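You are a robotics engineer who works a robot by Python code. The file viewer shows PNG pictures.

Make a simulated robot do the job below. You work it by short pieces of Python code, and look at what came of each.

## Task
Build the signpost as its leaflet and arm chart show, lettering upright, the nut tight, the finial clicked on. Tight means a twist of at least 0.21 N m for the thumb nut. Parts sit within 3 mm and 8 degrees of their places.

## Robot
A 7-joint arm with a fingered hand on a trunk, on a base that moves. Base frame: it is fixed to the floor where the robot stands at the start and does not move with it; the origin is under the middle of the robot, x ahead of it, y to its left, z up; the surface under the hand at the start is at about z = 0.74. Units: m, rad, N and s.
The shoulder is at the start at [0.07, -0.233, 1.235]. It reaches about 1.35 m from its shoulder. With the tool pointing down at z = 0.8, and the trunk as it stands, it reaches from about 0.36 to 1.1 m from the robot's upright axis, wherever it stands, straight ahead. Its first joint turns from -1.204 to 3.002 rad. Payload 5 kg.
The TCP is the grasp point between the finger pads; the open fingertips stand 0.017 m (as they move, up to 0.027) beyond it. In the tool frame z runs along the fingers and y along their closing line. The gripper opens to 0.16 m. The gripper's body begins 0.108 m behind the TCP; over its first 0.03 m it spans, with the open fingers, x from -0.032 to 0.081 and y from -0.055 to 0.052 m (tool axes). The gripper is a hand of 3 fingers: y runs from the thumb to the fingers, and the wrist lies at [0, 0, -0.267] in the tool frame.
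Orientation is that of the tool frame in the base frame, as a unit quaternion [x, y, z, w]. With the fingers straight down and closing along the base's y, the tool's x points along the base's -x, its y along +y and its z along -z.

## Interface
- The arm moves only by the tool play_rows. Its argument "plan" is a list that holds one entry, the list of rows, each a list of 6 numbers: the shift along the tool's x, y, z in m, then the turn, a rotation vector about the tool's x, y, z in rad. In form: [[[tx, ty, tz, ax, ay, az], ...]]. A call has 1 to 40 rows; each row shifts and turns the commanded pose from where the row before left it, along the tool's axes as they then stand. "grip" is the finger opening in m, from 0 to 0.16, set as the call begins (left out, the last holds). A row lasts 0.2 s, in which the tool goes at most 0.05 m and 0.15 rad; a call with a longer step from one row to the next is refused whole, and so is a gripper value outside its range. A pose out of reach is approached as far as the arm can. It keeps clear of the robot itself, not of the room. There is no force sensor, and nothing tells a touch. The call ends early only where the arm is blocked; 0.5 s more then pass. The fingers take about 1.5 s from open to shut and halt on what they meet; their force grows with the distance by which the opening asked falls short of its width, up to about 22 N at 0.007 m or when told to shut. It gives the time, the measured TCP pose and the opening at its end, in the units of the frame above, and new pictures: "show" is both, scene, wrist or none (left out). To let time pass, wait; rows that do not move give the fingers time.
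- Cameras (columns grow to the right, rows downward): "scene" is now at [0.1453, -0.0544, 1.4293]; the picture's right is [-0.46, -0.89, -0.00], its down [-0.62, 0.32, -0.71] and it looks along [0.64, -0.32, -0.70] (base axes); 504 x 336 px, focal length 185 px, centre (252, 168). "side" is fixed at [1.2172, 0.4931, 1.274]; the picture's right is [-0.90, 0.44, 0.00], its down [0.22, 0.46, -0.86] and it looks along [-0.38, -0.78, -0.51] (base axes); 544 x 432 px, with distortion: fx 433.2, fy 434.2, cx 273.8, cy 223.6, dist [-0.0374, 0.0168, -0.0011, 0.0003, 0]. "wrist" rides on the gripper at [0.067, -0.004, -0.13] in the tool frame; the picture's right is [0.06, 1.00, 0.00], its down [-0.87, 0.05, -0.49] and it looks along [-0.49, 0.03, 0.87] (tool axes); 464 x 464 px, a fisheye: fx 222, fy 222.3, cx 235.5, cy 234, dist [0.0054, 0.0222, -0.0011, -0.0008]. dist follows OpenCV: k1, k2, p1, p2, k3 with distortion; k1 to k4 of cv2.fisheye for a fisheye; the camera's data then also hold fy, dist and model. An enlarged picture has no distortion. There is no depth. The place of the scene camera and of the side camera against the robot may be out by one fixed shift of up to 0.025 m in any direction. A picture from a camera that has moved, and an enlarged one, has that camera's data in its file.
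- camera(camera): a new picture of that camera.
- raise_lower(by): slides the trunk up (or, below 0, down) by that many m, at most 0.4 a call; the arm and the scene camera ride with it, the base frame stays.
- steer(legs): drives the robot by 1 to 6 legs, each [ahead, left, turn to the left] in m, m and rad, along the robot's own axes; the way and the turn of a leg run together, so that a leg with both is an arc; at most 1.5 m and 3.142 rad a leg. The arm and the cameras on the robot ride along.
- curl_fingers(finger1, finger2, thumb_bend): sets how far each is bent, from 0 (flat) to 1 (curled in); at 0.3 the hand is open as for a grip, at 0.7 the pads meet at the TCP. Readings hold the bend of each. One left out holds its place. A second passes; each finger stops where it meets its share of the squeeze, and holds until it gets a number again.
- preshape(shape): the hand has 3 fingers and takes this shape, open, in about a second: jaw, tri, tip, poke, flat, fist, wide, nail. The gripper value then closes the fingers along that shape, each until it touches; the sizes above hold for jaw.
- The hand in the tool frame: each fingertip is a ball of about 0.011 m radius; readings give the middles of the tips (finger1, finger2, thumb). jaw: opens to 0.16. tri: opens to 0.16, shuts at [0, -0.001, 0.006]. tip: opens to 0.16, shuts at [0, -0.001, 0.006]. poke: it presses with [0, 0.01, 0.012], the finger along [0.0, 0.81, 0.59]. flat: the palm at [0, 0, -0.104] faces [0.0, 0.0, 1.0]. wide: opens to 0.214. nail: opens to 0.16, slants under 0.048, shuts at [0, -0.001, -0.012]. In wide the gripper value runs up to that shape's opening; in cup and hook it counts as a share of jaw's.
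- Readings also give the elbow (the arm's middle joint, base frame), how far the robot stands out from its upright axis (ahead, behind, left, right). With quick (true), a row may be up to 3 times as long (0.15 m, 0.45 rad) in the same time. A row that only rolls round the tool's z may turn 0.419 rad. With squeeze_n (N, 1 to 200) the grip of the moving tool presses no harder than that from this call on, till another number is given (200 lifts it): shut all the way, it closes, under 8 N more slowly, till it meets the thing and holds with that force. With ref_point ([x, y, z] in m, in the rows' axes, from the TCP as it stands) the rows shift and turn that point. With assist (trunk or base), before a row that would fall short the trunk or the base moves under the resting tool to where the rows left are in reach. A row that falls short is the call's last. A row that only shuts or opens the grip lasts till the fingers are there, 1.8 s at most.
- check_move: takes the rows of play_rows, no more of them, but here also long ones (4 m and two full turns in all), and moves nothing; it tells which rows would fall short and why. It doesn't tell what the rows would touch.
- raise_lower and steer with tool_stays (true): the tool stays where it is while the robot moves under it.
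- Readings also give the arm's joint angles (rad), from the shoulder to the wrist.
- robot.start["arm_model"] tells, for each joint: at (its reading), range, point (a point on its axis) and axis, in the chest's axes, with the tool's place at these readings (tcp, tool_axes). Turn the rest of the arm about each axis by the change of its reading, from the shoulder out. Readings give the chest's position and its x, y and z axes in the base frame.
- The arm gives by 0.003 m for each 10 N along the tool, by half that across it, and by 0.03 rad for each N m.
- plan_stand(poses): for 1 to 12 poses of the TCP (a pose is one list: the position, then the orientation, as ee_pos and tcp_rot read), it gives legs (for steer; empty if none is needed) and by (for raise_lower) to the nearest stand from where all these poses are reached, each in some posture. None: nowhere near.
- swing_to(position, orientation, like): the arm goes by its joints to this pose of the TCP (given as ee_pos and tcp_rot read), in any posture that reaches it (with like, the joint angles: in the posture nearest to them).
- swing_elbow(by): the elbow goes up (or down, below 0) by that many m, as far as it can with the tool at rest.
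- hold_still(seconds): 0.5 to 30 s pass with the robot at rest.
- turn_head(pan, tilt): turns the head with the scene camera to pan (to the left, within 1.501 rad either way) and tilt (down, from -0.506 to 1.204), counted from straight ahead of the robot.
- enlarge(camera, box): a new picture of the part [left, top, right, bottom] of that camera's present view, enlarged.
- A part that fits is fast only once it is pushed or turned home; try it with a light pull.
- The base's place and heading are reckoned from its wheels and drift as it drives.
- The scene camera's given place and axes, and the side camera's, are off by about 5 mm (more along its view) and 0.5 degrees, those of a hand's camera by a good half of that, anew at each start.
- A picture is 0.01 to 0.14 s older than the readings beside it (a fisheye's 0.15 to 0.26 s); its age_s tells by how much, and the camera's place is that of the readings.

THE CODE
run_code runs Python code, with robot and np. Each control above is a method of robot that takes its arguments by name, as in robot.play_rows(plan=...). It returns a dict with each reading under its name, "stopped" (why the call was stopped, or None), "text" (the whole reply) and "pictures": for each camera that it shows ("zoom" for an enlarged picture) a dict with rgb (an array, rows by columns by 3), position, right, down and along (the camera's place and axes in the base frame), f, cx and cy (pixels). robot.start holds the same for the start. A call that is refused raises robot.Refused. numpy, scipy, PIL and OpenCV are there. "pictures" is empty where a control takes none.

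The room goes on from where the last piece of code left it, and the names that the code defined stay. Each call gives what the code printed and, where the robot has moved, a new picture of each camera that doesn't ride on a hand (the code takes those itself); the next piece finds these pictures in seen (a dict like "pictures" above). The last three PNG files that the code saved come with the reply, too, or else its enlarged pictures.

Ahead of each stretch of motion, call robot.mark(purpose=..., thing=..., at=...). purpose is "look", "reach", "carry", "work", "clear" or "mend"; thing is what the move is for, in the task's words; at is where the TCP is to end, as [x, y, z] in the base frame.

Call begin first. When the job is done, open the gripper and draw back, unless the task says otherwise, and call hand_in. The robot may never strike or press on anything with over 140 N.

Request:
begin()

```text
The code runs in /workdir/runs/start0.
t: 0.0
ee_pos: [0.5853, -0.5179, 1.0692]
tcp_rot: [0.0, 1.0, 0.0, -0.001]
grip_width: 0.1597
shape: jaw
bend: [0.3, 0.3, 0.3]
fingertips: [[0.0153, 0.0898, 0.0064], [-0.015, 0.0895, 0.0074], [0.0006, -0.0918, 0.0048]]
joint angles: [-0.284, 2.185, 0.274, 2.087, -1.203, 0.466, 0.78]
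elbow: [0.1954, -0.6887, 1.5409]
trunk travel left (down, up): [-0.625, 0.315]
robot x, y, heading: [0.0022, 0.0017, 0.002]
stands out: [0.647, 0.28, 0.28, 0.797]
chest position: [0.003, -0.007, 1.2339]
chest axes: [[1.0, 0.0, -0.0028], [0.0, 1.0, 0.0054], [0.0028, -0.0054, 1.0]]
head pan, tilt: [-0.473, 0.77]
at 0 s; pictures: scene, side
```

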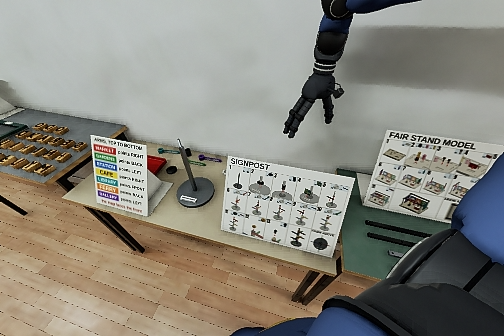

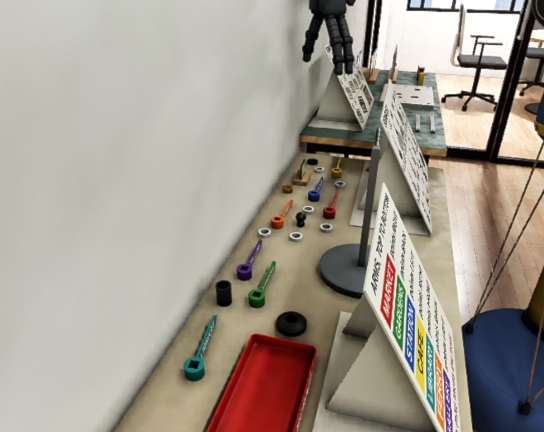

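```python
from PIL import Image
import os, json
print(robot.start.keys())
print(json.dumps(robot.start['arm_model'],default=lambda x:np.array(x).tolist()))
def save(p,name,scale=1):
    im=Image.fromarray(np.array(p['rgb']).astype(np.uint8))
    if scale!=1: im=im.resize((int(im.width*scale),int(im.height*scale)),Image.LANCZOS)
    im.save(name)
r=robot.enlarge(camera='scene',box=[215,150,360,265]); save(r['pictures']['zoom'],'a.png'); print(r['text'])
r=robot.enlarge(camera='scene',box=[80,128,160,222]); save(r['pictures']['zoom'],'b.png')
print({k:(v if k!='rgb' else np.array(v).shape) for k,v in r['pictures']['zoom'].items()})
```

```text
dict_keys(['stopped', 'text', 't', 'ee_pos', 'tcp_rot', 'grip_width', 'shape', 'bend', 'fingertips', 'joint angles', 'elbow', 'trunk travel left (down, up)', 'robot x, y, heading', 'stands out', 'chest position', 'chest axes', 'head pan, tilt', 'pictures', 'arm_model'])
{"at": [-0.28362, 2.18463, 0.27454, 2.08741, -1.20306, 0.4653, 0.77981], "range": [[-1.15192, 2.96706], [-0.40143, 2.56563], [-2.56563, 2.56563], [0.03491, 2.51327], [-1.46608, 1.46608], [-2.00713, 2.00713], [-3.00197, 3.00197]], "point": [[0.0666, -0.1386, 0.0015], [0.0666, -0.2265, 0.002], [0.0935, -0.3638, 0.0959], [0.1934, -0.678, 0.3132], [0.5473, -0.4737, 0.1934], [0.5774, -0.5046, 0.1096], [0.5777, -0.5052, 0.0546]], "axis": [[0.0, -1.0, 0.0054], [-0.9608, 0.0015, 0.2772], [0.1597, -0.8144, 0.5579], [-0.0423, 0.5589, 0.8281], [0.626, -0.6311, 0.458], [0.7114, 0.7028, -0.0038], [0.0046, -0.0101, -0.9999]], "slides": [false, false, false, false, false, false, false], "tcp": [0.5787, -0.5073, -0.1571], "tool_axes": [[-1.0, 0.0005, -0.0046], [0.0005, 0.9999, -0.0101], [0.0046, -0.0101, -0.9999]]}
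2.92 times; it has an f, cx and cy of its own
{'position': array([ 0.1453, -0.0544,  1.4293]), 'right': array([-0.4555, -0.8902, -0.0035]), 'down': array([-0.6215,  0.3208, -0.7147]), 'along': array([ 0.6374, -0.3234, -0.6994]), 'f': 662.6, 'cx': 723.8, 'cy': 143.0, 'age_s': 0.091, 'rgb': (336, 504, 3)}
at 0 s; pictures: a.png, b.png
```

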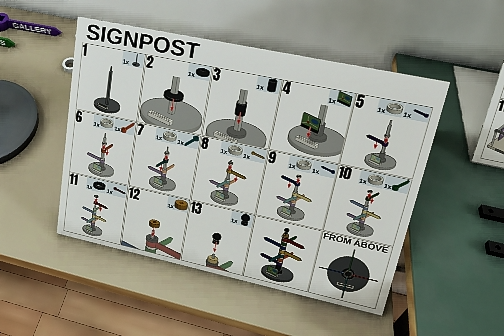

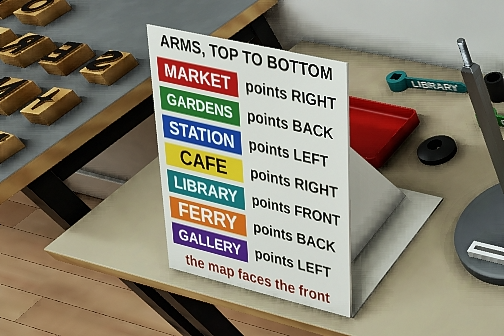

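```python
def zoom(cam,box):
    return robot.enlarge(camera=cam,box=box)['pictures']['zoom']
p=zoom('scene',[224,160,296,208]); save(p,'a.png',2)
p=zoom('scene',[285,170,357,218]); save(p,'b.png',2)
p=zoom('scene',[218,198,290,246]); save(p,'c.png',2)
```

```text
at 0 s; pictures: a.png, b.png, c.png
```

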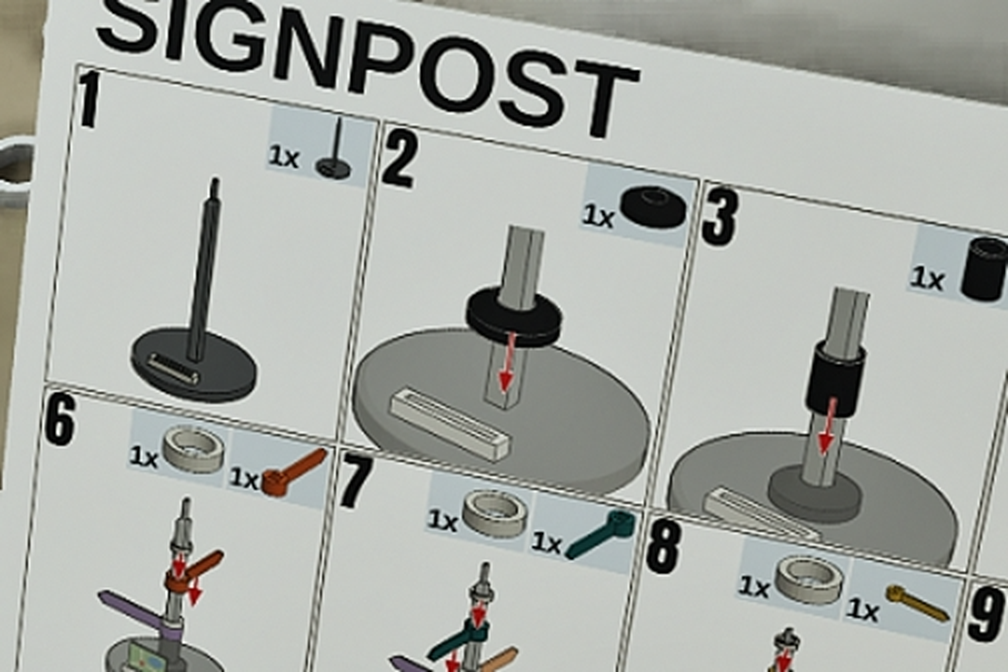

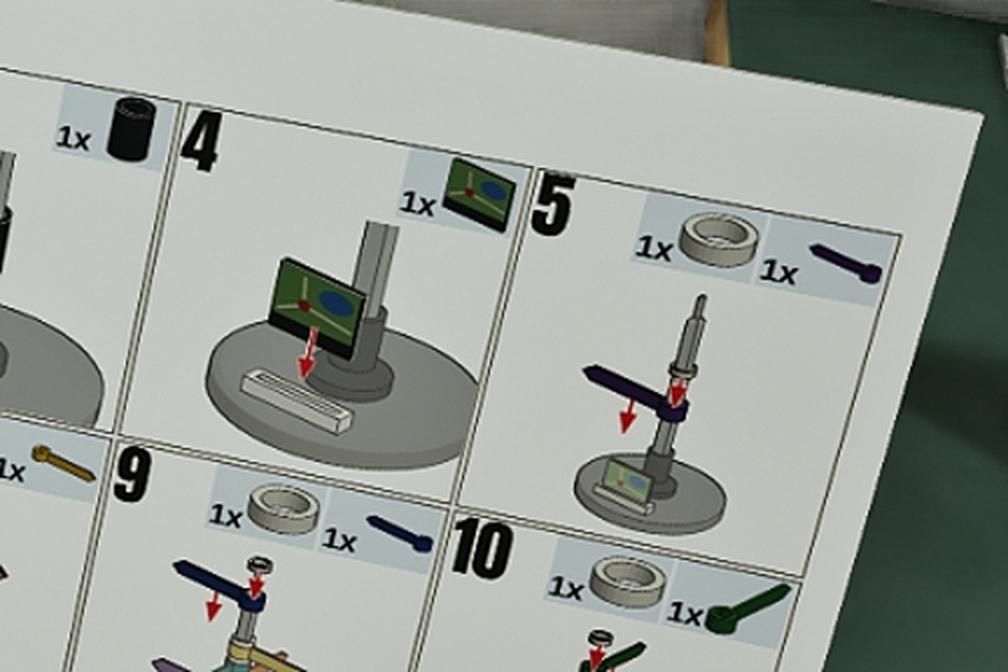

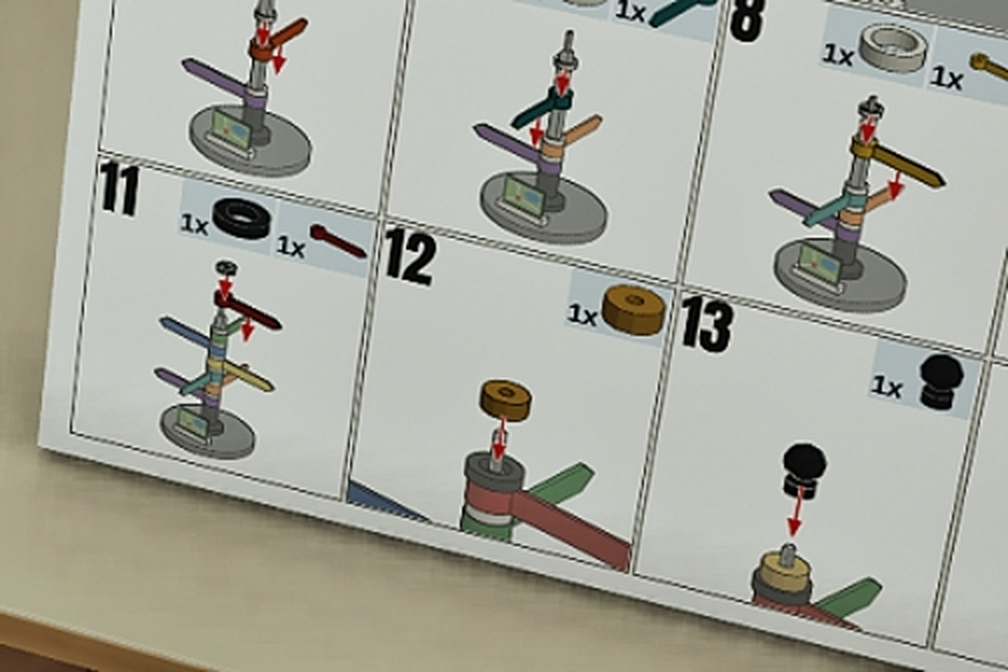

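```python
p=zoom('scene',[272,210,344,258]); save(p,'a.png',2)
p=zoom('scene',[140,130,245,215]); save(p,'b.png',2)
p=zoom('side',[170,140,400,390]); save(p,'c.png',2)
```

```text
at 0 s; pictures: a.png, b.png, c.png
```

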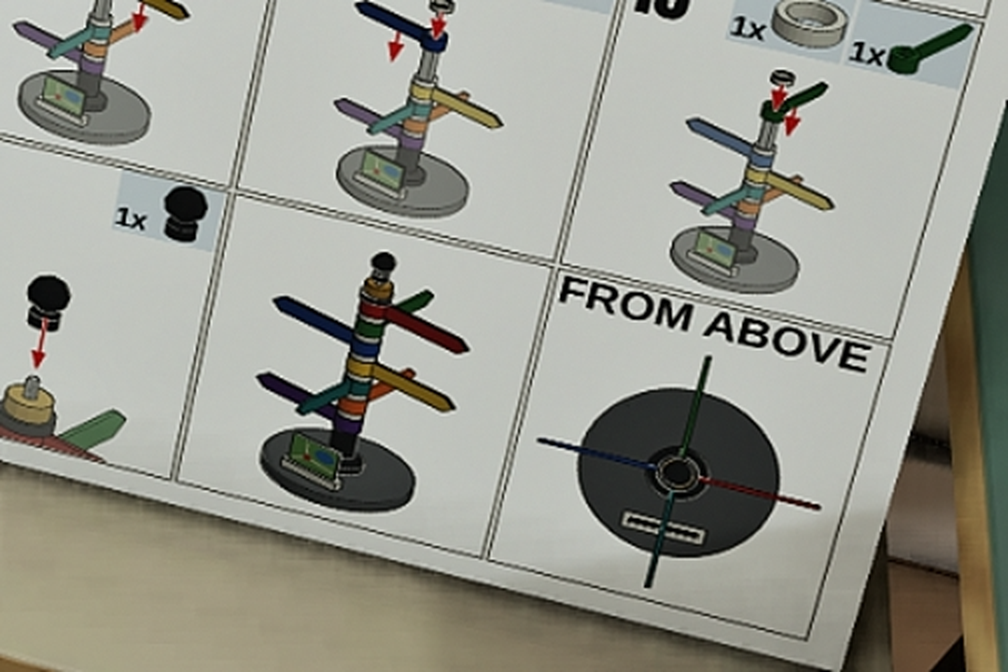

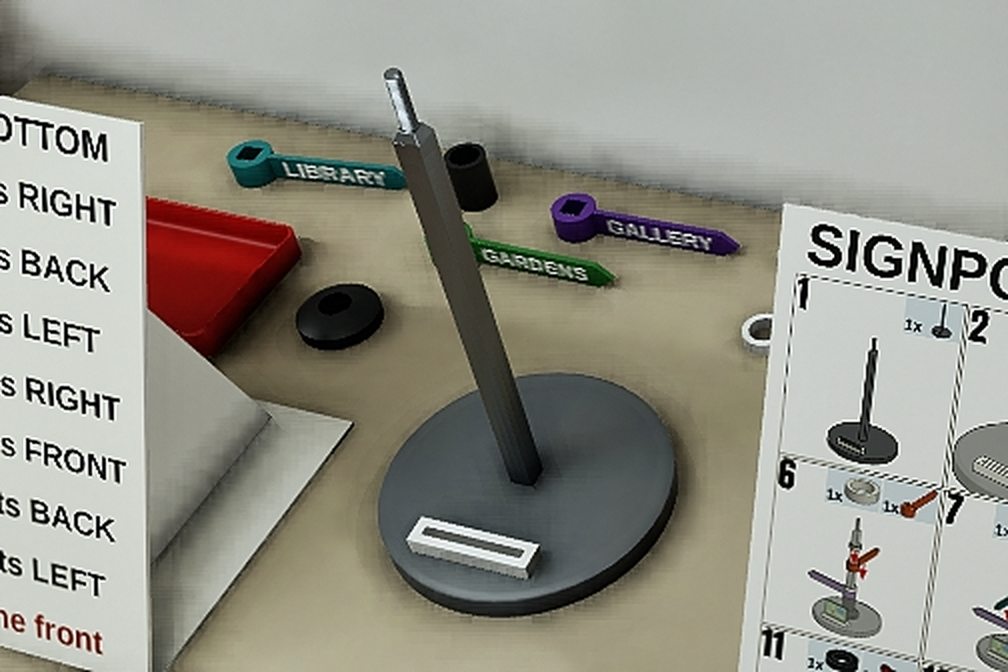

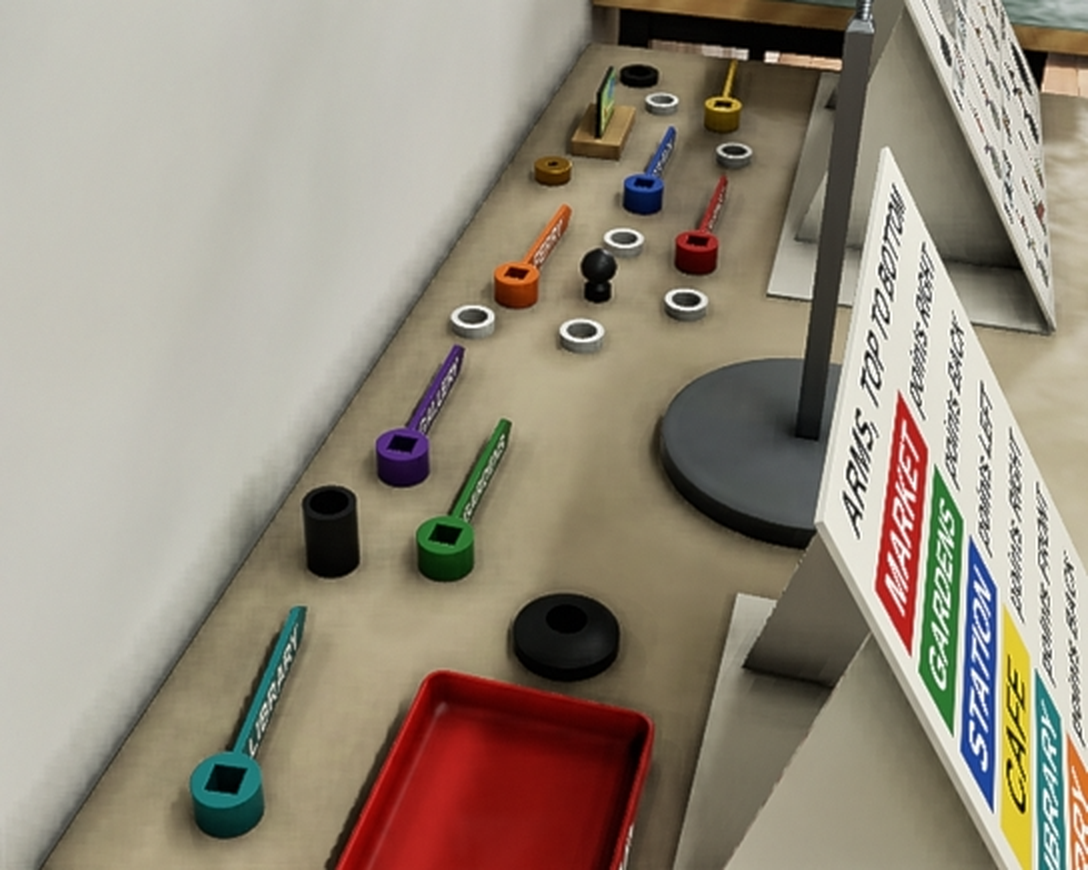

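```python
p=zoom('side',[262,148,358,224]); save(p,'a.png',2)
p=zoom('side',[240,180,340,260]); save(p,'b.png',2)
p=zoom('side',[175,230,325,390]); save(p,'c.png',2)
```

```text
at 0 s; pictures: a.png, b.png, c.png
```

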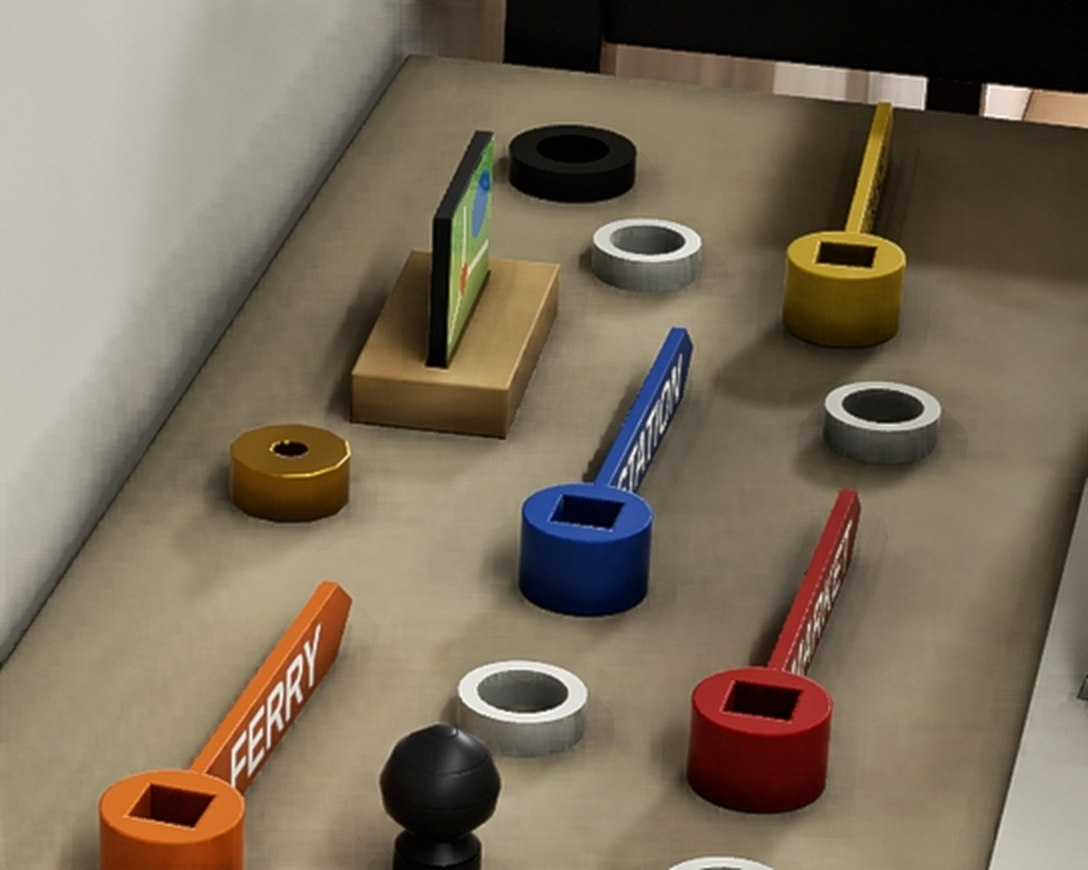

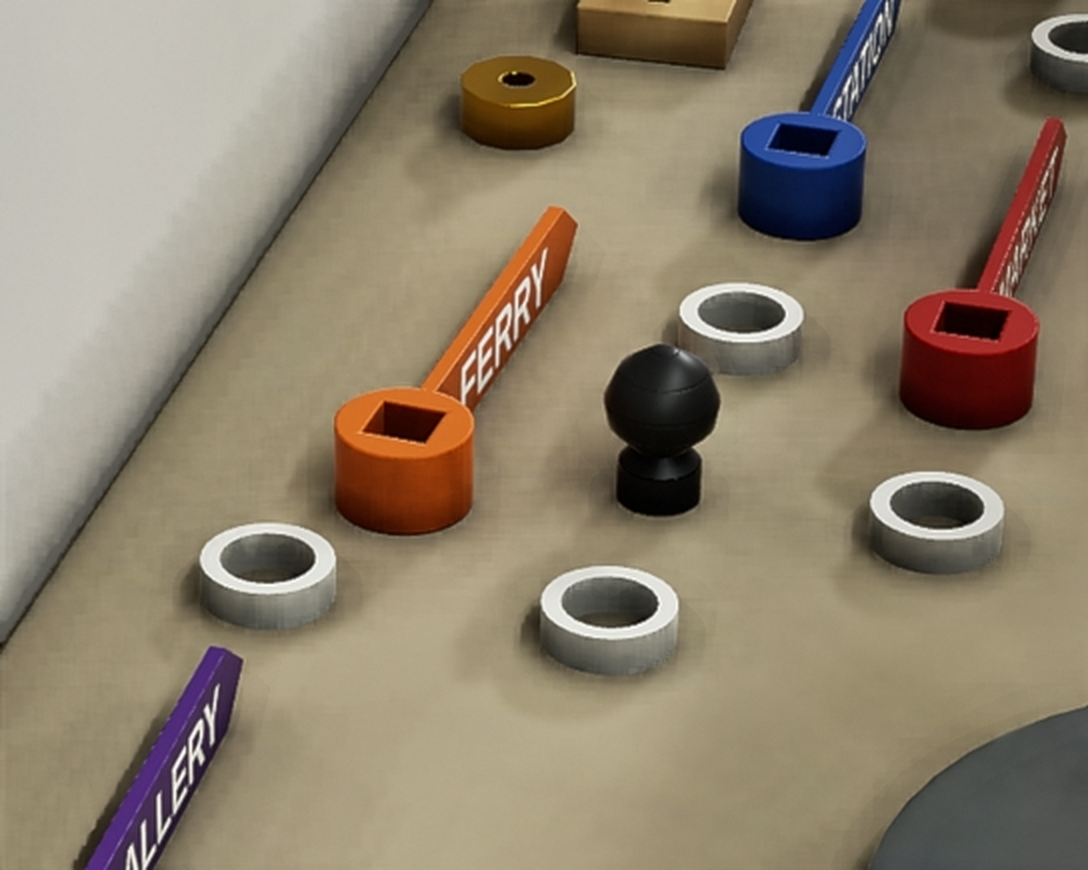

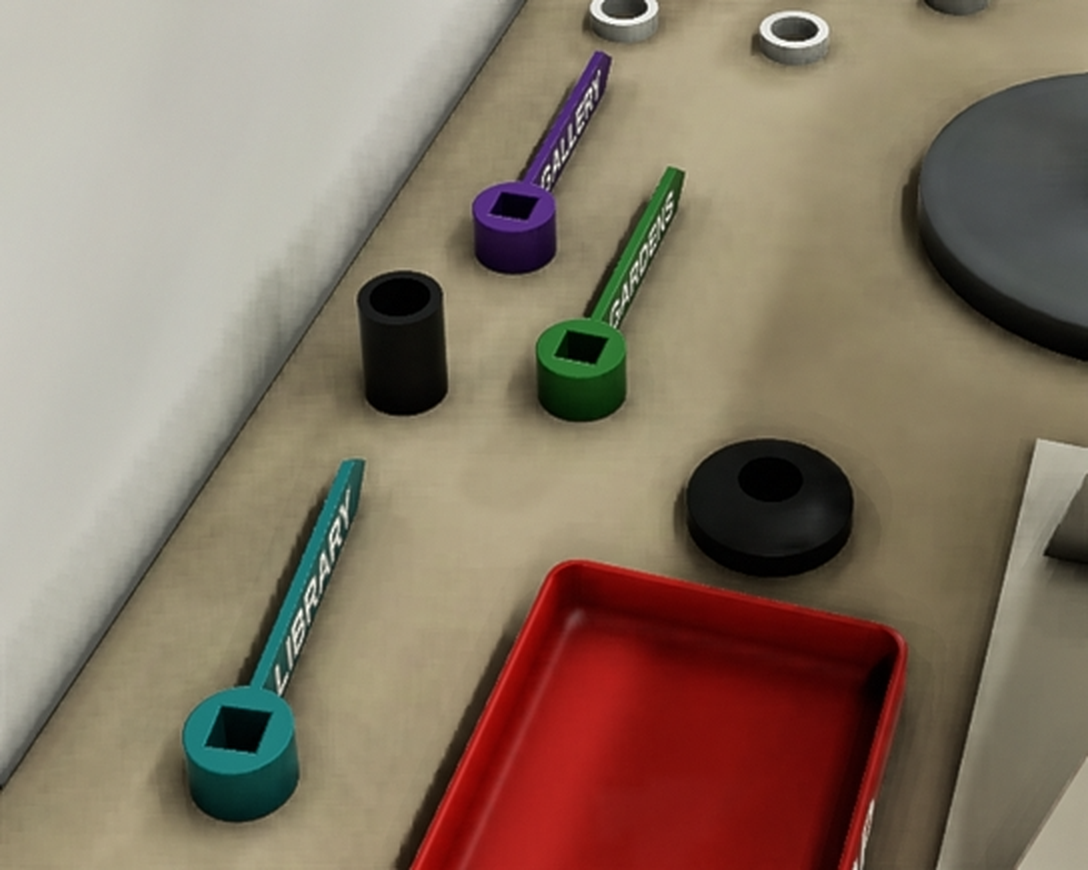

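```python
import cv2
from scipy.spatial.transform import Rotation as Rot
from scipy.optimize import least_squares
np.set_printoptions(precision=4,suppress=True,linewidth=160)
def cam(c): return robot.camera(camera=c)['pictures'][c]
W=cam('wrist'); S=cam('scene'); D=cam('side')
for p in (W,S,D): print({k:(v if k!='rgb' else np.array(v).shape) for k,v in p.items()})
save(W,'a.png',2); save(S,'b.png',2); save(D,'c.png',2)
```

```text
{'position': array([ 0.5181, -0.5235,  1.1976]), 'right': array([-0.0622,  0.9981, -0.0008]), 'down': array([0.8695, 0.0546, 0.4909]), 'along': array([ 0.4899,  0.0299, -0.8712]), 'f': 222.0, 'cx': 235.5, 'cy': 234.0, 'fy': 222.3, 'dist': array([ 0.0054,  0.0222, -0.0011, -0.0008]), 'model': 'fisheye', 'age_s': 0.186, 'rgb': (464, 464, 3)}
{'position': array([ 0.1453, -0.0544,  1.4293]), 'right': array([-0.4555, -0.8902, -0.0035]), 'down': array([-0.6215,  0.3208, -0.7147]), 'along': array([ 0.6374, -0.3234, -0.6994]), 'f': 185.4, 'cx': 252.0, 'cy': 168.0, 'age_s': 0.091, 'rgb': (336, 504, 3)}
{'position': array([1.2172, 0.4931, 1.274 ]), 'right': array([-0.8997,  0.4366,  0.    ]), 'down': array([ 0.2214,  0.4562, -0.8619]), 'along': array([-0.3763, -0.7754, -0.5071]), 'f': 433.2, 'cx': 273.8, 'cy': 223.6, 'fy': 434.2, 'dist': array([-0.0374,  0.0168, -0.0011,  0.0003,  0.    ]), 'model': 'radial', 'age_s': 0.108, 'rgb': (432, 544, 3)}
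at 0 s; pictures: a.png, b.png, c.png
```

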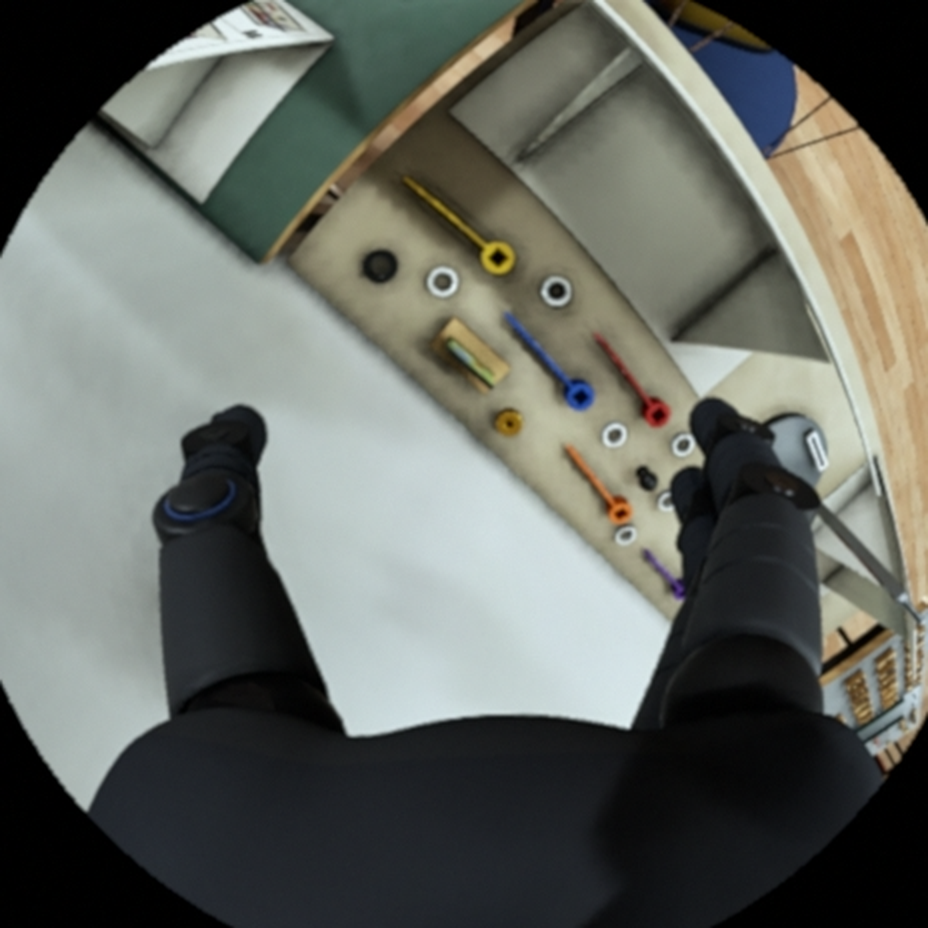

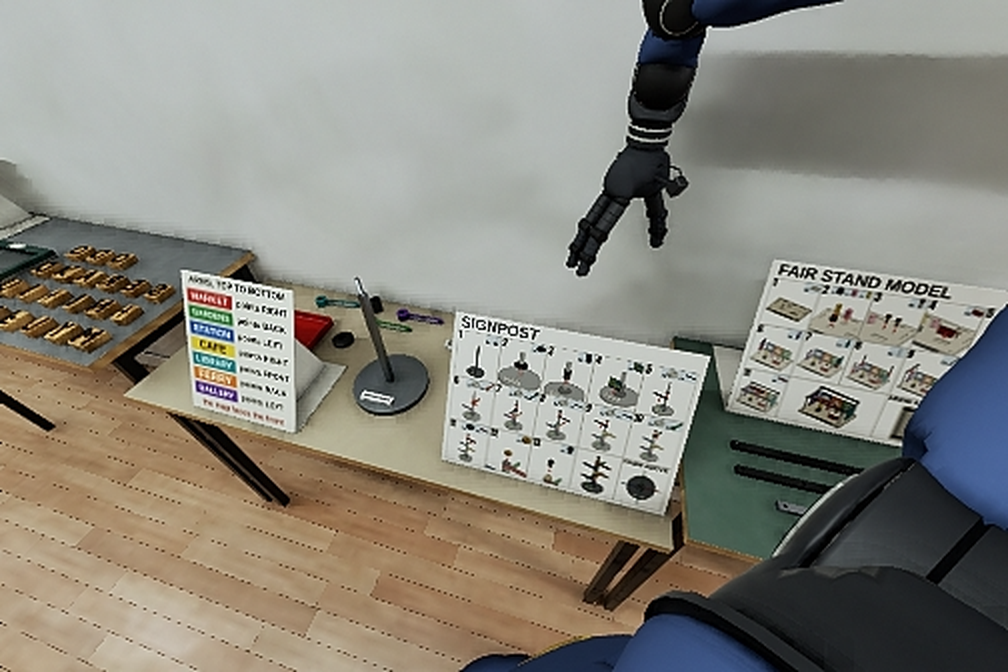

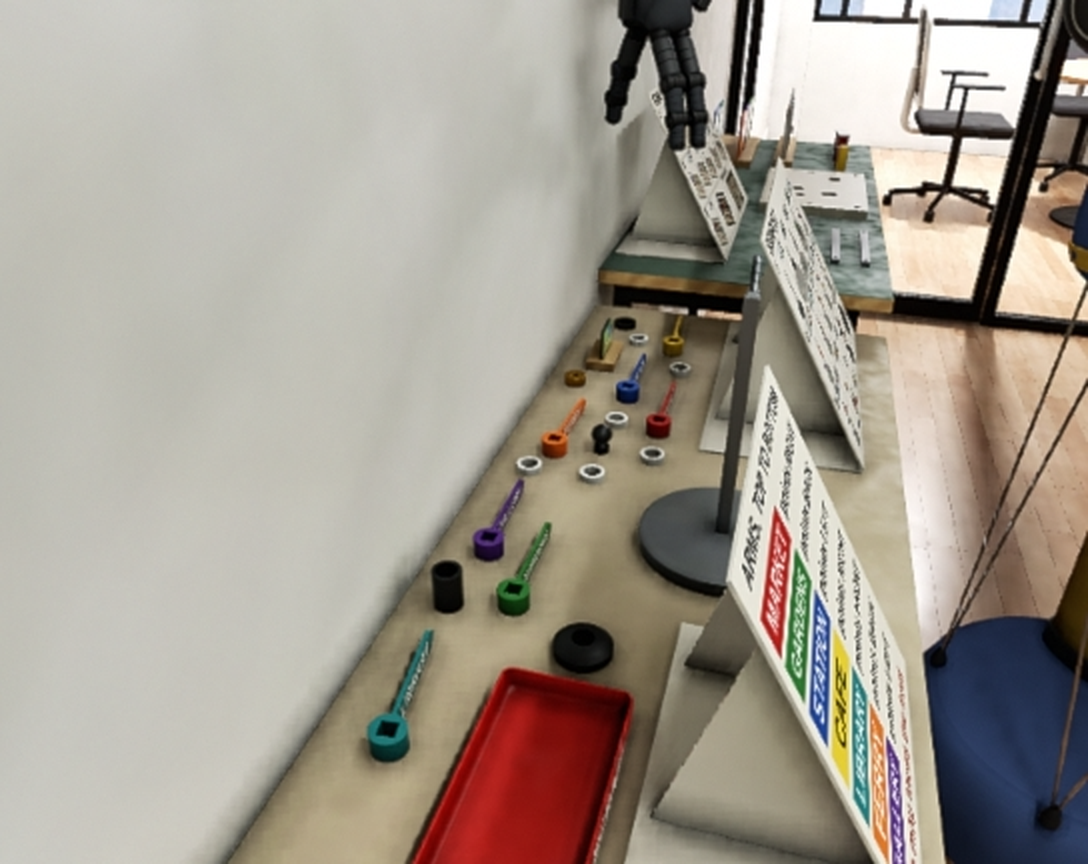

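```python
def Rc(p): 
    M=np.array([p['right'],p['down'],p['along']]).T
    U,_,V=np.linalg.svd(M); return U@V
def ray(p,u,v):
    fx=p['f']; fy=p.get('fy',fx)
    K=np.array([[fx,0,p['cx']],[0,fy,p['cy']],[0,0,1.]])
    m=p.get('model')
    if m=='fisheye':
        xd=(u-p['cx'])/fx; yd=(v-p['cy'])/fy; td=np.hypot(xd,yd); k=p['dist']; t=td
        for _ in range(20): t=td/(1+k[0]*t**2+k[1]*t**4+k[2]*t**6+k[3]*t**8)
        d=np.array([np.sin(t)*xd/max(td,1e-9),np.sin(t)*yd/max(td,1e-9),np.cos(t)])
    elif m=='radial':
        x=cv2.undistortPoints(np.array([[[u,v]]],float),K,np.array(p['dist']))[0,0]; d=np.array([x[0],x[1],1])
    else: d=np.array([(u-p['cx'])/fx,(v-p['cy'])/fy,1])
    d=Rc(p)@d
    return np.array(p['position']),d/np.linalg.norm(d)
def proj(p,X):
    X=np.atleast_2d(X); c=(X-np.array(p['position']))@Rc(p)
    fx=p['f']; fy=p.get('fy',fx); m=p.get('model')
    if m=='fisheye':
        r=np.hypot(c[:,0],c[:,1]); t=np.arctan2(r,c[:,2]); k=p['dist']
        td=t*(1+k[0]*t**2+k[1]*t**4+k[2]*t**6+k[3]*t**8); x=td*c[:,0]/r; y=td*c[:,1]/r
    else:
        x=c[:,0]/c[:,2]; y=c[:,1]/c[:,2]
        if m=='radial':
            k1,k2,p1,p2,k3=p['dist']; r2=x*x+y*y; g=1+k1*r2+k2*r2**2+k3*r2**3
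            x,y=x*g+2*p1*x*y+p2*(r2+2*x*x), y*g+p1*(r2+2*y*y)+2*p2*x*y
    return np.stack([fx*x+p['cx'],fy*y+p['cy']],1)
def onz(p,u,v,z):
    o,d=ray(p,u,v); return o+d*(z-o[2])/d[2]
def tri(obs):
    A=np.zeros((3,3)); b=np.zeros(3); rs=[ray(*o) for o in obs]
    for o,d in rs:
        M=np.eye(3)-np.outer(d,d); A+=M; b+=M@o
    X=np.linalg.solve(A,b)
    return X,[round(float(np.linalg.norm(np.cross(X-o,d)))*1000,1) for o,d in rs]
W0,S0,D0=W,S,D
h=lambda p,u,v:(p,u/2-.25,v/2-.25)
for n,w,d in [('yellow',(497,257),(674,339)),('blue',(579,395),(628,384)),('red',(657,412),(659,418)),('orange',(621,511),(555,437)),('nut',(508,423),(575,374)),('cap',(380,266),(625,321)),('r1',(442,281),(638,337)),('r2',(556,291),(680,366)),('r3',(615,434),(616,416)),('r4',(683,444),(652,452)),('r5',(626,535),(529,462))]:
    print(n,*tri([h(W,*w),h(D,*d)]), onz(*h(W,*w),.755), onz(*h(D,*d),.755))
for n,s,d in [('posttop',(357,279),(757,258)),('postfoot',(390,379),(724,529)),('teal',(321,299),(388,728)),('purple',(403,314),(488,537)),('collar',(342,338),(583,638)),('leafTL',(457,311),(762,240)),('leafTR',(711,353),(779,161)),('leafBL',(442,458),(862,468)),('chartTR',(294,290),(768,366)),('chartTL',(181,270),(727,583))]:
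    print(n,*tri([h(S,*s),h(D,*d)]))
print('wall/table back',onz(*h(D,600,307),.74),onz(*h(D,230,862),.74),onz(*h(W,289,260),.74),onz(*h(W,670,618),.74))
print('front',onz(*h(S,125,398),.74),onz(*h(S,672,552),.74))
```

```text
yellow [ 0.5312 -0.4973  0.7607] [2.4, 2.4] [ 0.5334 -0.4984  0.755 ] [ 0.5217 -0.5069  0.755 ]
blue [ 0.6668 -0.3992  0.7593] [1.4, 1.4] [ 0.6695 -0.3987  0.755 ] [ 0.6612 -0.4056  0.755 ]
red [ 0.6785 -0.3033  0.7572] [1.6, 1.6] [ 0.6806 -0.3031  0.755 ] [ 0.6749 -0.3057  0.755 ]
orange [ 0.8151 -0.3169  0.7569] [0.2, 0.2] [ 0.8166 -0.3161  0.755 ] [ 0.8135 -0.3197  0.755 ]
nut [ 0.7085 -0.4714  0.7517] [0.9, 0.9] [ 0.7079 -0.4722  0.755 ] [ 0.7113 -0.4644  0.755 ]
cap [ 0.5464 -0.6117  0.75  ] [1.0, 1.0] [ 0.5469 -0.6113  0.755 ] [ 0.5522 -0.6003  0.755 ]
r1 [ 0.56   -0.5496  0.7491] [1.2, 1.2] [ 0.5604 -0.5499  0.755 ] [ 0.5665 -0.5369  0.755 ]
r2 [ 0.5604 -0.4352  0.7487] [2.3, 2.3] [ 0.5617 -0.4377  0.755 ] [ 0.5663 -0.4229  0.755 ]
r3 [ 0.7145 -0.3454  0.748 ] [0.6, 0.6] [ 0.712  -0.3485  0.755 ] [ 0.7208 -0.3338  0.755 ]
r4 [ 0.7201 -0.2517  0.7463] [1.7, 1.7] [ 0.7176 -0.2578  0.755 ] [ 0.7269 -0.2384  0.755 ]
r5 [ 0.8604 -0.2945  0.7464] [0.6, 0.6] [ 0.8544 -0.2991  0.755 ] [ 0.8659 -0.281   0.755 ]
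posttop [ 0.7493 -0.0672  1.042 ] [0.3, 0.3]
postfoot [ 0.7494 -0.0651  0.7633] [0.8, 0.8]
teal [1.1285 0.0354 0.7652] [0.2, 0.2]
purple [ 0.9657 -0.1577  0.7599] [2.7, 2.7]
collar [0.9471 0.009  0.7581] [2.5, 2.5]
leafTL [ 0.6296 -0.2063  1.0034] [0.2, 0.2]
leafTR [ 0.3524 -0.5234  0.9988] [2.7, 2.7]
leafBL [ 0.5203 -0.1071  0.7479] [3.4, 3.4]
chartTR [0.8223 0.0452 1.0057] [1.4, 1.4]
chartTL [0.9977 0.2391 1.0073] [0.9, 0.9]
wall/table back [ 0.5397 -0.7035  0.74  ] [1.2551 0.0786 0.74  ] [ 0.5391 -0.7128  0.74  ] [ 1.0402 -0.1593  0.74  ]
front [0.9921 0.4881 0.74  ] [ 0.1888 -0.3873  0.74  ]
at 0 s; pictures: none, as the robot has not moved
```

```python
import time
p=zoom('scene',[255,50,385,142]); save(p,'a.png',2)
p=zoom('side',[290,0,390,80]); save(p,'b.png',2)
p=zoom('side',[335,115,425,187]); save(p,'c.png',2)
```

```text
at 0 s; pictures: a.png, b.png, c.png
```

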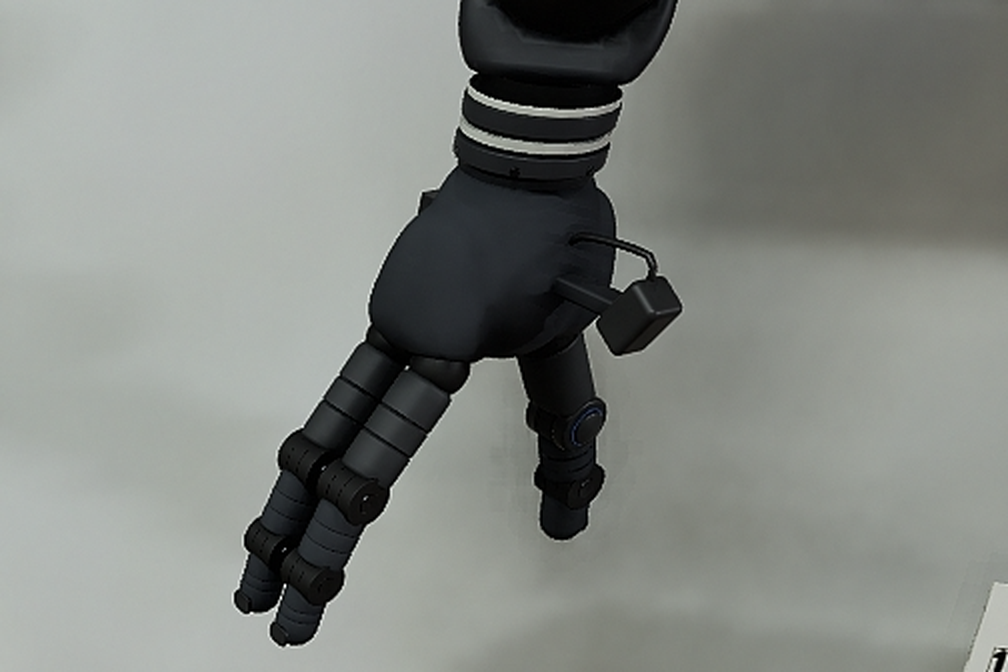

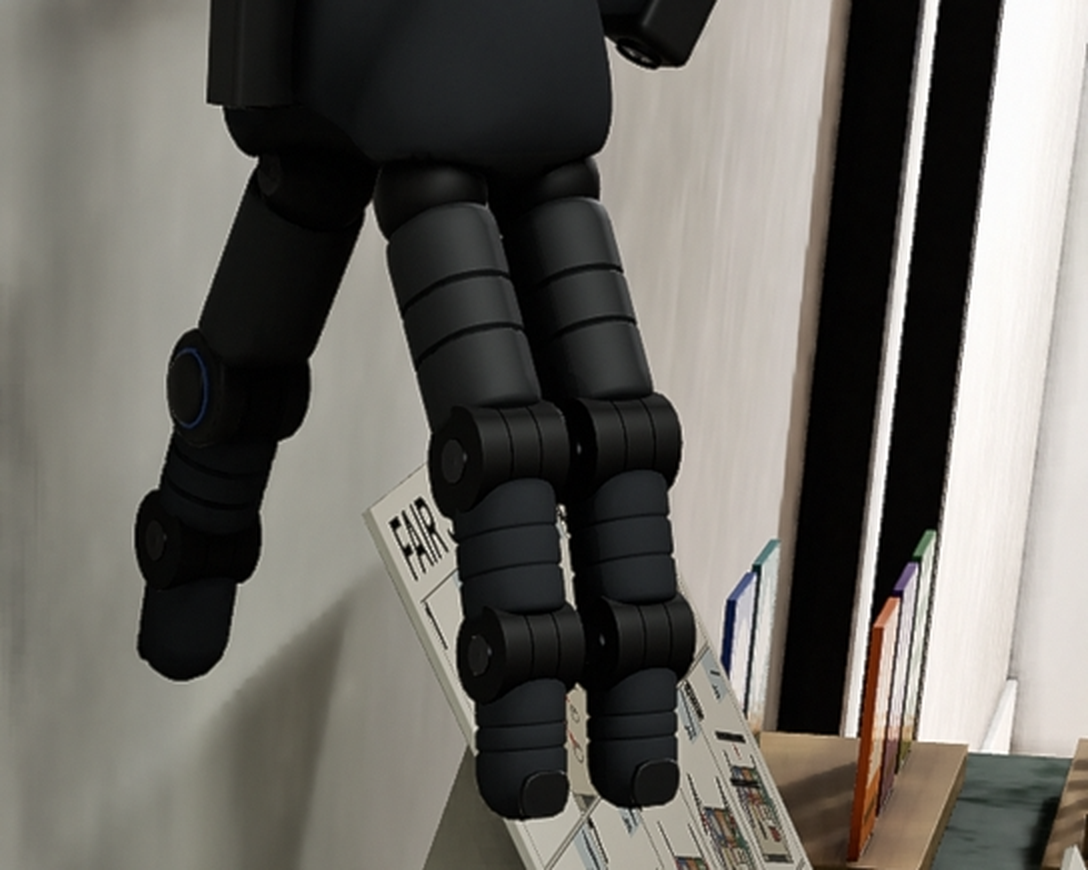

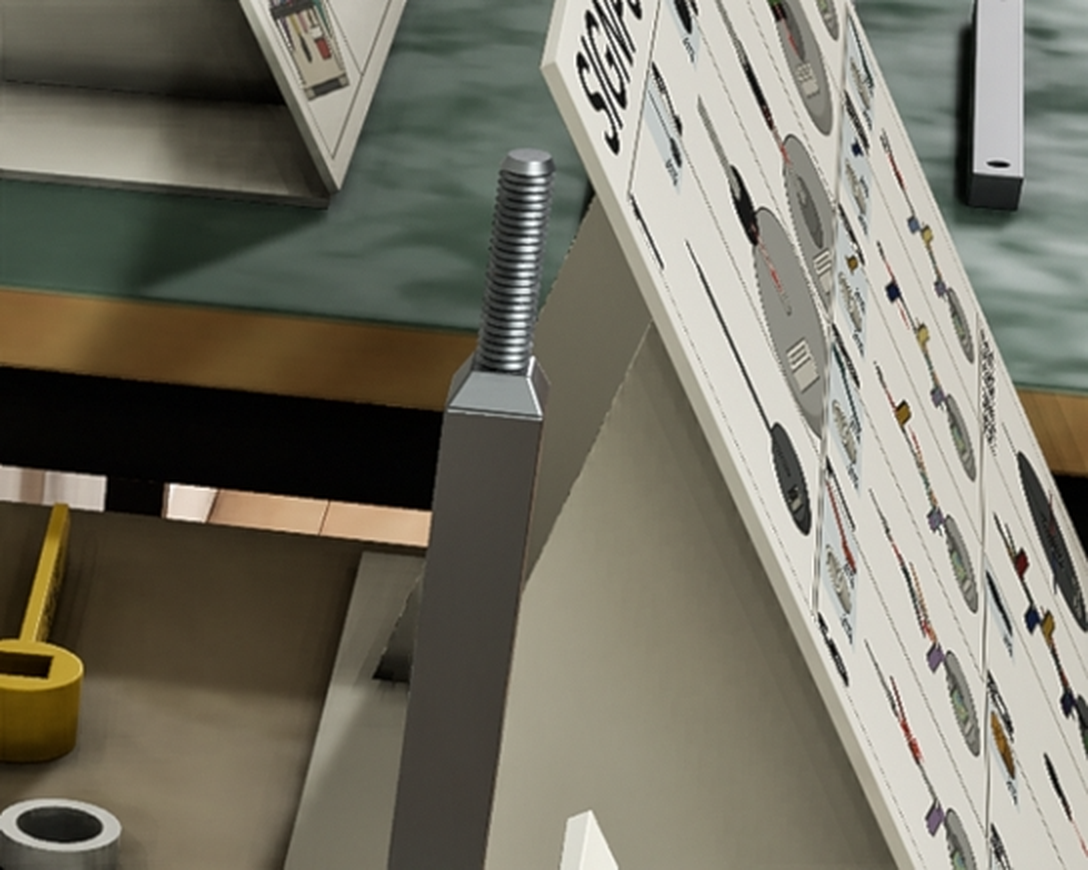

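```python
from scipy.ndimage import map_coordinates, gaussian_filter
from PIL import ImageDraw
def zat(camname,X,size,ref=None):
    """enlarged picture centred on the 3D point X; size = box width in px of the plain picture"""
    ref=ref if ref is not None else cam(camname)
    u,v=proj(ref,X)[0]; H,Wd=np.array(ref['rgb']).shape[:2]
    w=size/2; hh=size/2*H/Wd
    u=np.clip(u,w,Wd-w); v=np.clip(v,hh,H-hh)
    return zoom(camname,[int(round(u-w)),int(round(v-hh)),int(round(u+w)),int(round(v+hh))])
def circ(c,r,n=72,ax=None,a0=0,a1=2*np.pi):
    t=np.linspace(a0,a1,n)
    P=np.stack([r*np.cos(t),r*np.sin(t),0*t],1)
    if ax is not None: P=P@ax.T
    return np.array(c)+P
def draw(p,curves,name,scale=2,col=(255,0,255),pts=None,crop=None):
    im=Image.fromarray(np.array(p['rgb']).astype(np.uint8)); im=im.resize((int(im.width*scale),int(im.height*scale)),Image.LANCZOS)
    d=ImageDraw.Draw(im)
    for c in curves:
        q=(proj(p,c)+.5)*scale-.5
        if len(q)>1: d.line([tuple(x) for x in q],fill=col,width=1)
        else: d.ellipse([q[0,0]-2,q[0,1]-2,q[0,0]+2,q[0,1]+2],outline=col)
    if pts is not None:
        for x in (np.array(pts)+.5)*scale-.5: d.ellipse([x[0]-1,x[1]-1,x[0]+1,x[1]+1],fill=(0,255,0))
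    if crop: im=im.crop(crop)
    if name: im.save(name)
    return im
def tile(ims,name,cols=2):
    w=max(i.width for i in ims); hh=max(i.height for i in ims); rows=(len(ims)+cols-1)//cols
    T=Image.new('RGB',(w*cols,hh*rows))
    for k,i in enumerate(ims): T.paste(i,((k%cols)*w,(k//cols)*hh))
    T.save(name)
def edgefit(views,model,x0,ranges=(8,5,3,2),sig=0.9,prior=None,minc=4):
    """model(x,p)-> list of 3D curves (same lengths for each x)"""
    x=np.array(x0,float)
    ims=[np.stack([gaussian_filter(np.sqrt(np.array(p['rgb'],float)[:,:,c]*255),sig) for c in range(3)]) for p in views]
    for R in ranges:
        data=[]
        for p,im in zip(views,ims):
            cs=model(x,p); Q=[];N=[]
            for c in cs:
                q=proj(p,c); t=np.gradient(q,axis=0); t/=np.linalg.norm(t,axis=1)[:,None]+1e-12
                Q.append(q); N.append(np.stack([-t[:,1],t[:,0]],1))
            Q=np.vstack(Q);N=np.vstack(N); s=np.arange(-R-.5,R+.51,.25)
            P=Q[:,None,:]+s[None,:,None]*N[:,None,:]
            v=np.stack([map_coordinates(im[c],[P[...,1],P[...,0]],order=1,mode='nearest') for c in range(3)])
            g=np.linalg.norm(v[:,:,4:]-v[:,:,:-4],axis=0); ss=s[2:-2]
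            k=np.argmax(g*np.exp(-(ss/(R*1.3))**2)[None],1); gm=g[np.arange(len(k)),k]
            inside=(Q[:,0]>2)&(Q[:,1]>2)&(Q[:,0]<im.shape[2]-3)&(Q[:,1]<im.shape[1]-3)
            ok=(gm>minc)&(k>0)&(k<len(ss)-1)&inside
            kk=np.clip(k,1,len(ss)-2); i=np.arange(len(k)); a,b,c=g[i,kk-1],g[i,kk],g[i,kk+1]
            off=ss[kk]+.25*np.clip(.5*(a-c)/np.minimum(a-2*b+c,-1e-6),-1,1)
            data.append((Q+off[:,None]*N,N,ok))
        def res(x):
            r=[]
            for p,(E,N,ok) in zip(views,data):
                Q=np.vstack([proj(p,c) for c in model(x,p)]); r.append((((Q-E)*N).sum(1))[ok])
            if prior is not None: r.append(prior(x))
            return np.concatenate(r)
        sol=least_squares(res,x,loss='cauchy',f_scale=max(.5,R/4),x_scale=1e-3); x=sol.x
    return x,float(np.median(np.abs(sol.fun))),[E[ok] for E,N,ok in data]
def cyl(c,r,hh,p,ri=None,ax=None,n=40):
    """visible edges of an upright cylinder with bottom centre c"""
    ax=np.eye(3) if ax is None else ax
    c=np.array(c,float); d=ax.T@(np.array(p['position'])-c); a=np.arctan2(d[1],d[0]); w=np.arccos(min(.99,r/np.hypot(d[0],d[1])))
    top=c+ax[:,2]*hh
    out=[circ(top,r,2*n,ax),circ(c,r,n,ax,a-w*.9,a+w*.9)]
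    for s in (-1,1):
        e=ax@np.array([r*np.cos(a+s*w),r*np.sin(a+s*w),0]); out.append(np.linspace(c+e+ax[:,2]*hh*.1,top+e-ax[:,2]*hh*.1,10))
    if ri: out.append(circ(top,ri,n,ax))
    return out
ZT=.74
P0={}
for n,(u,v) in dict(r1=(638,339),r2=(680,369),r3=(616,419),r4=(652,455),r5=(529,465),r6=(592,472),cap=(625,324),nut=(575,378),yellow=(674,345),blue=(628,391),red=(659,426),orange=(555,445),purple=(488,545),green=(513,597),teal=(388,739),sleeve=(448,586),collar=(583,650),finial=(601,447)).items():
    hh={'r':.009,'cap':.008,'nut':.012,'sleeve':.04,'collar':.008,'finial':.01}.get(n if n[0]!='r' or n=='red' else 'r',.02)
    P0[n]=onz(*h(D0,u,v),ZT+hh/2); P0[n][2]=ZT
ims=[];Z0={}
for n,(r,hh,ri) in dict(r5=(.015,.009,.0105),r6=(.015,.009,.0105),cap=(.018,.008,.0105),nut=(.014,.012,None),purple=(.015,.02,None),teal=(.015,.02,None),sleeve=(.014,.04,.0105),collar=(.025,.007,None)).items():
    p=zat('side',P0[n]+[0,0,hh/2],60,D0); Z0[n]=p
    m=lambda x,p:cyl([x[0],x[1],ZT],x[2],x[3],p,x[4] if ri else None)
    x,e,E=edgefit([p],m,[*P0[n][:2],r,hh,ri or 0],ranges=(14,10,6,4,2,2))
    print(n,x*1000,e); ims.append(draw(p,m(x,p),None,1))
tile(ims[:4],'a.png'); tile(ims[4:],'b.png')
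```

```text
r5 [ 862.1899 -287.6371   14.455     8.9098   10.1812] 0.17953902982936687
r6 [ 805.1663 -239.8774   14.4161    9.0052   10.1968] 0.1872290162929322
cap [ 544.9724 -610.5061   17.7445    8.8392   10.1281] 0.18717958653610098
nut [ 709.3983 -465.7818   14.4638   12.5095    0.    ] 0.3694967341831613
code8:65: RuntimeWarning: invalid value encountered in arccos
  c=np.array(c,float); d=ax.T@(np.array(p['position'])-c); a=np.arctan2(d[1],d[0]); w=np.arccos(min(.99,r/np.hypot(d[0],d[1])))
purple [ 965.2006 -161.5219   15.2863   19.7       0.    ] 0.34576891733496185
teal [1128.0536   31.3123   15.391    19.5962    0.    ] 0.25063652758897603
sleeve [1029.0122 -105.5409   14.3393   39.6384   10.2294] 0.251346211800467
collar [945.9492   4.0706  26.665    9.0252   0.    ] 0.4018140923601127
at 0 s; pictures: a.png, b.png
```

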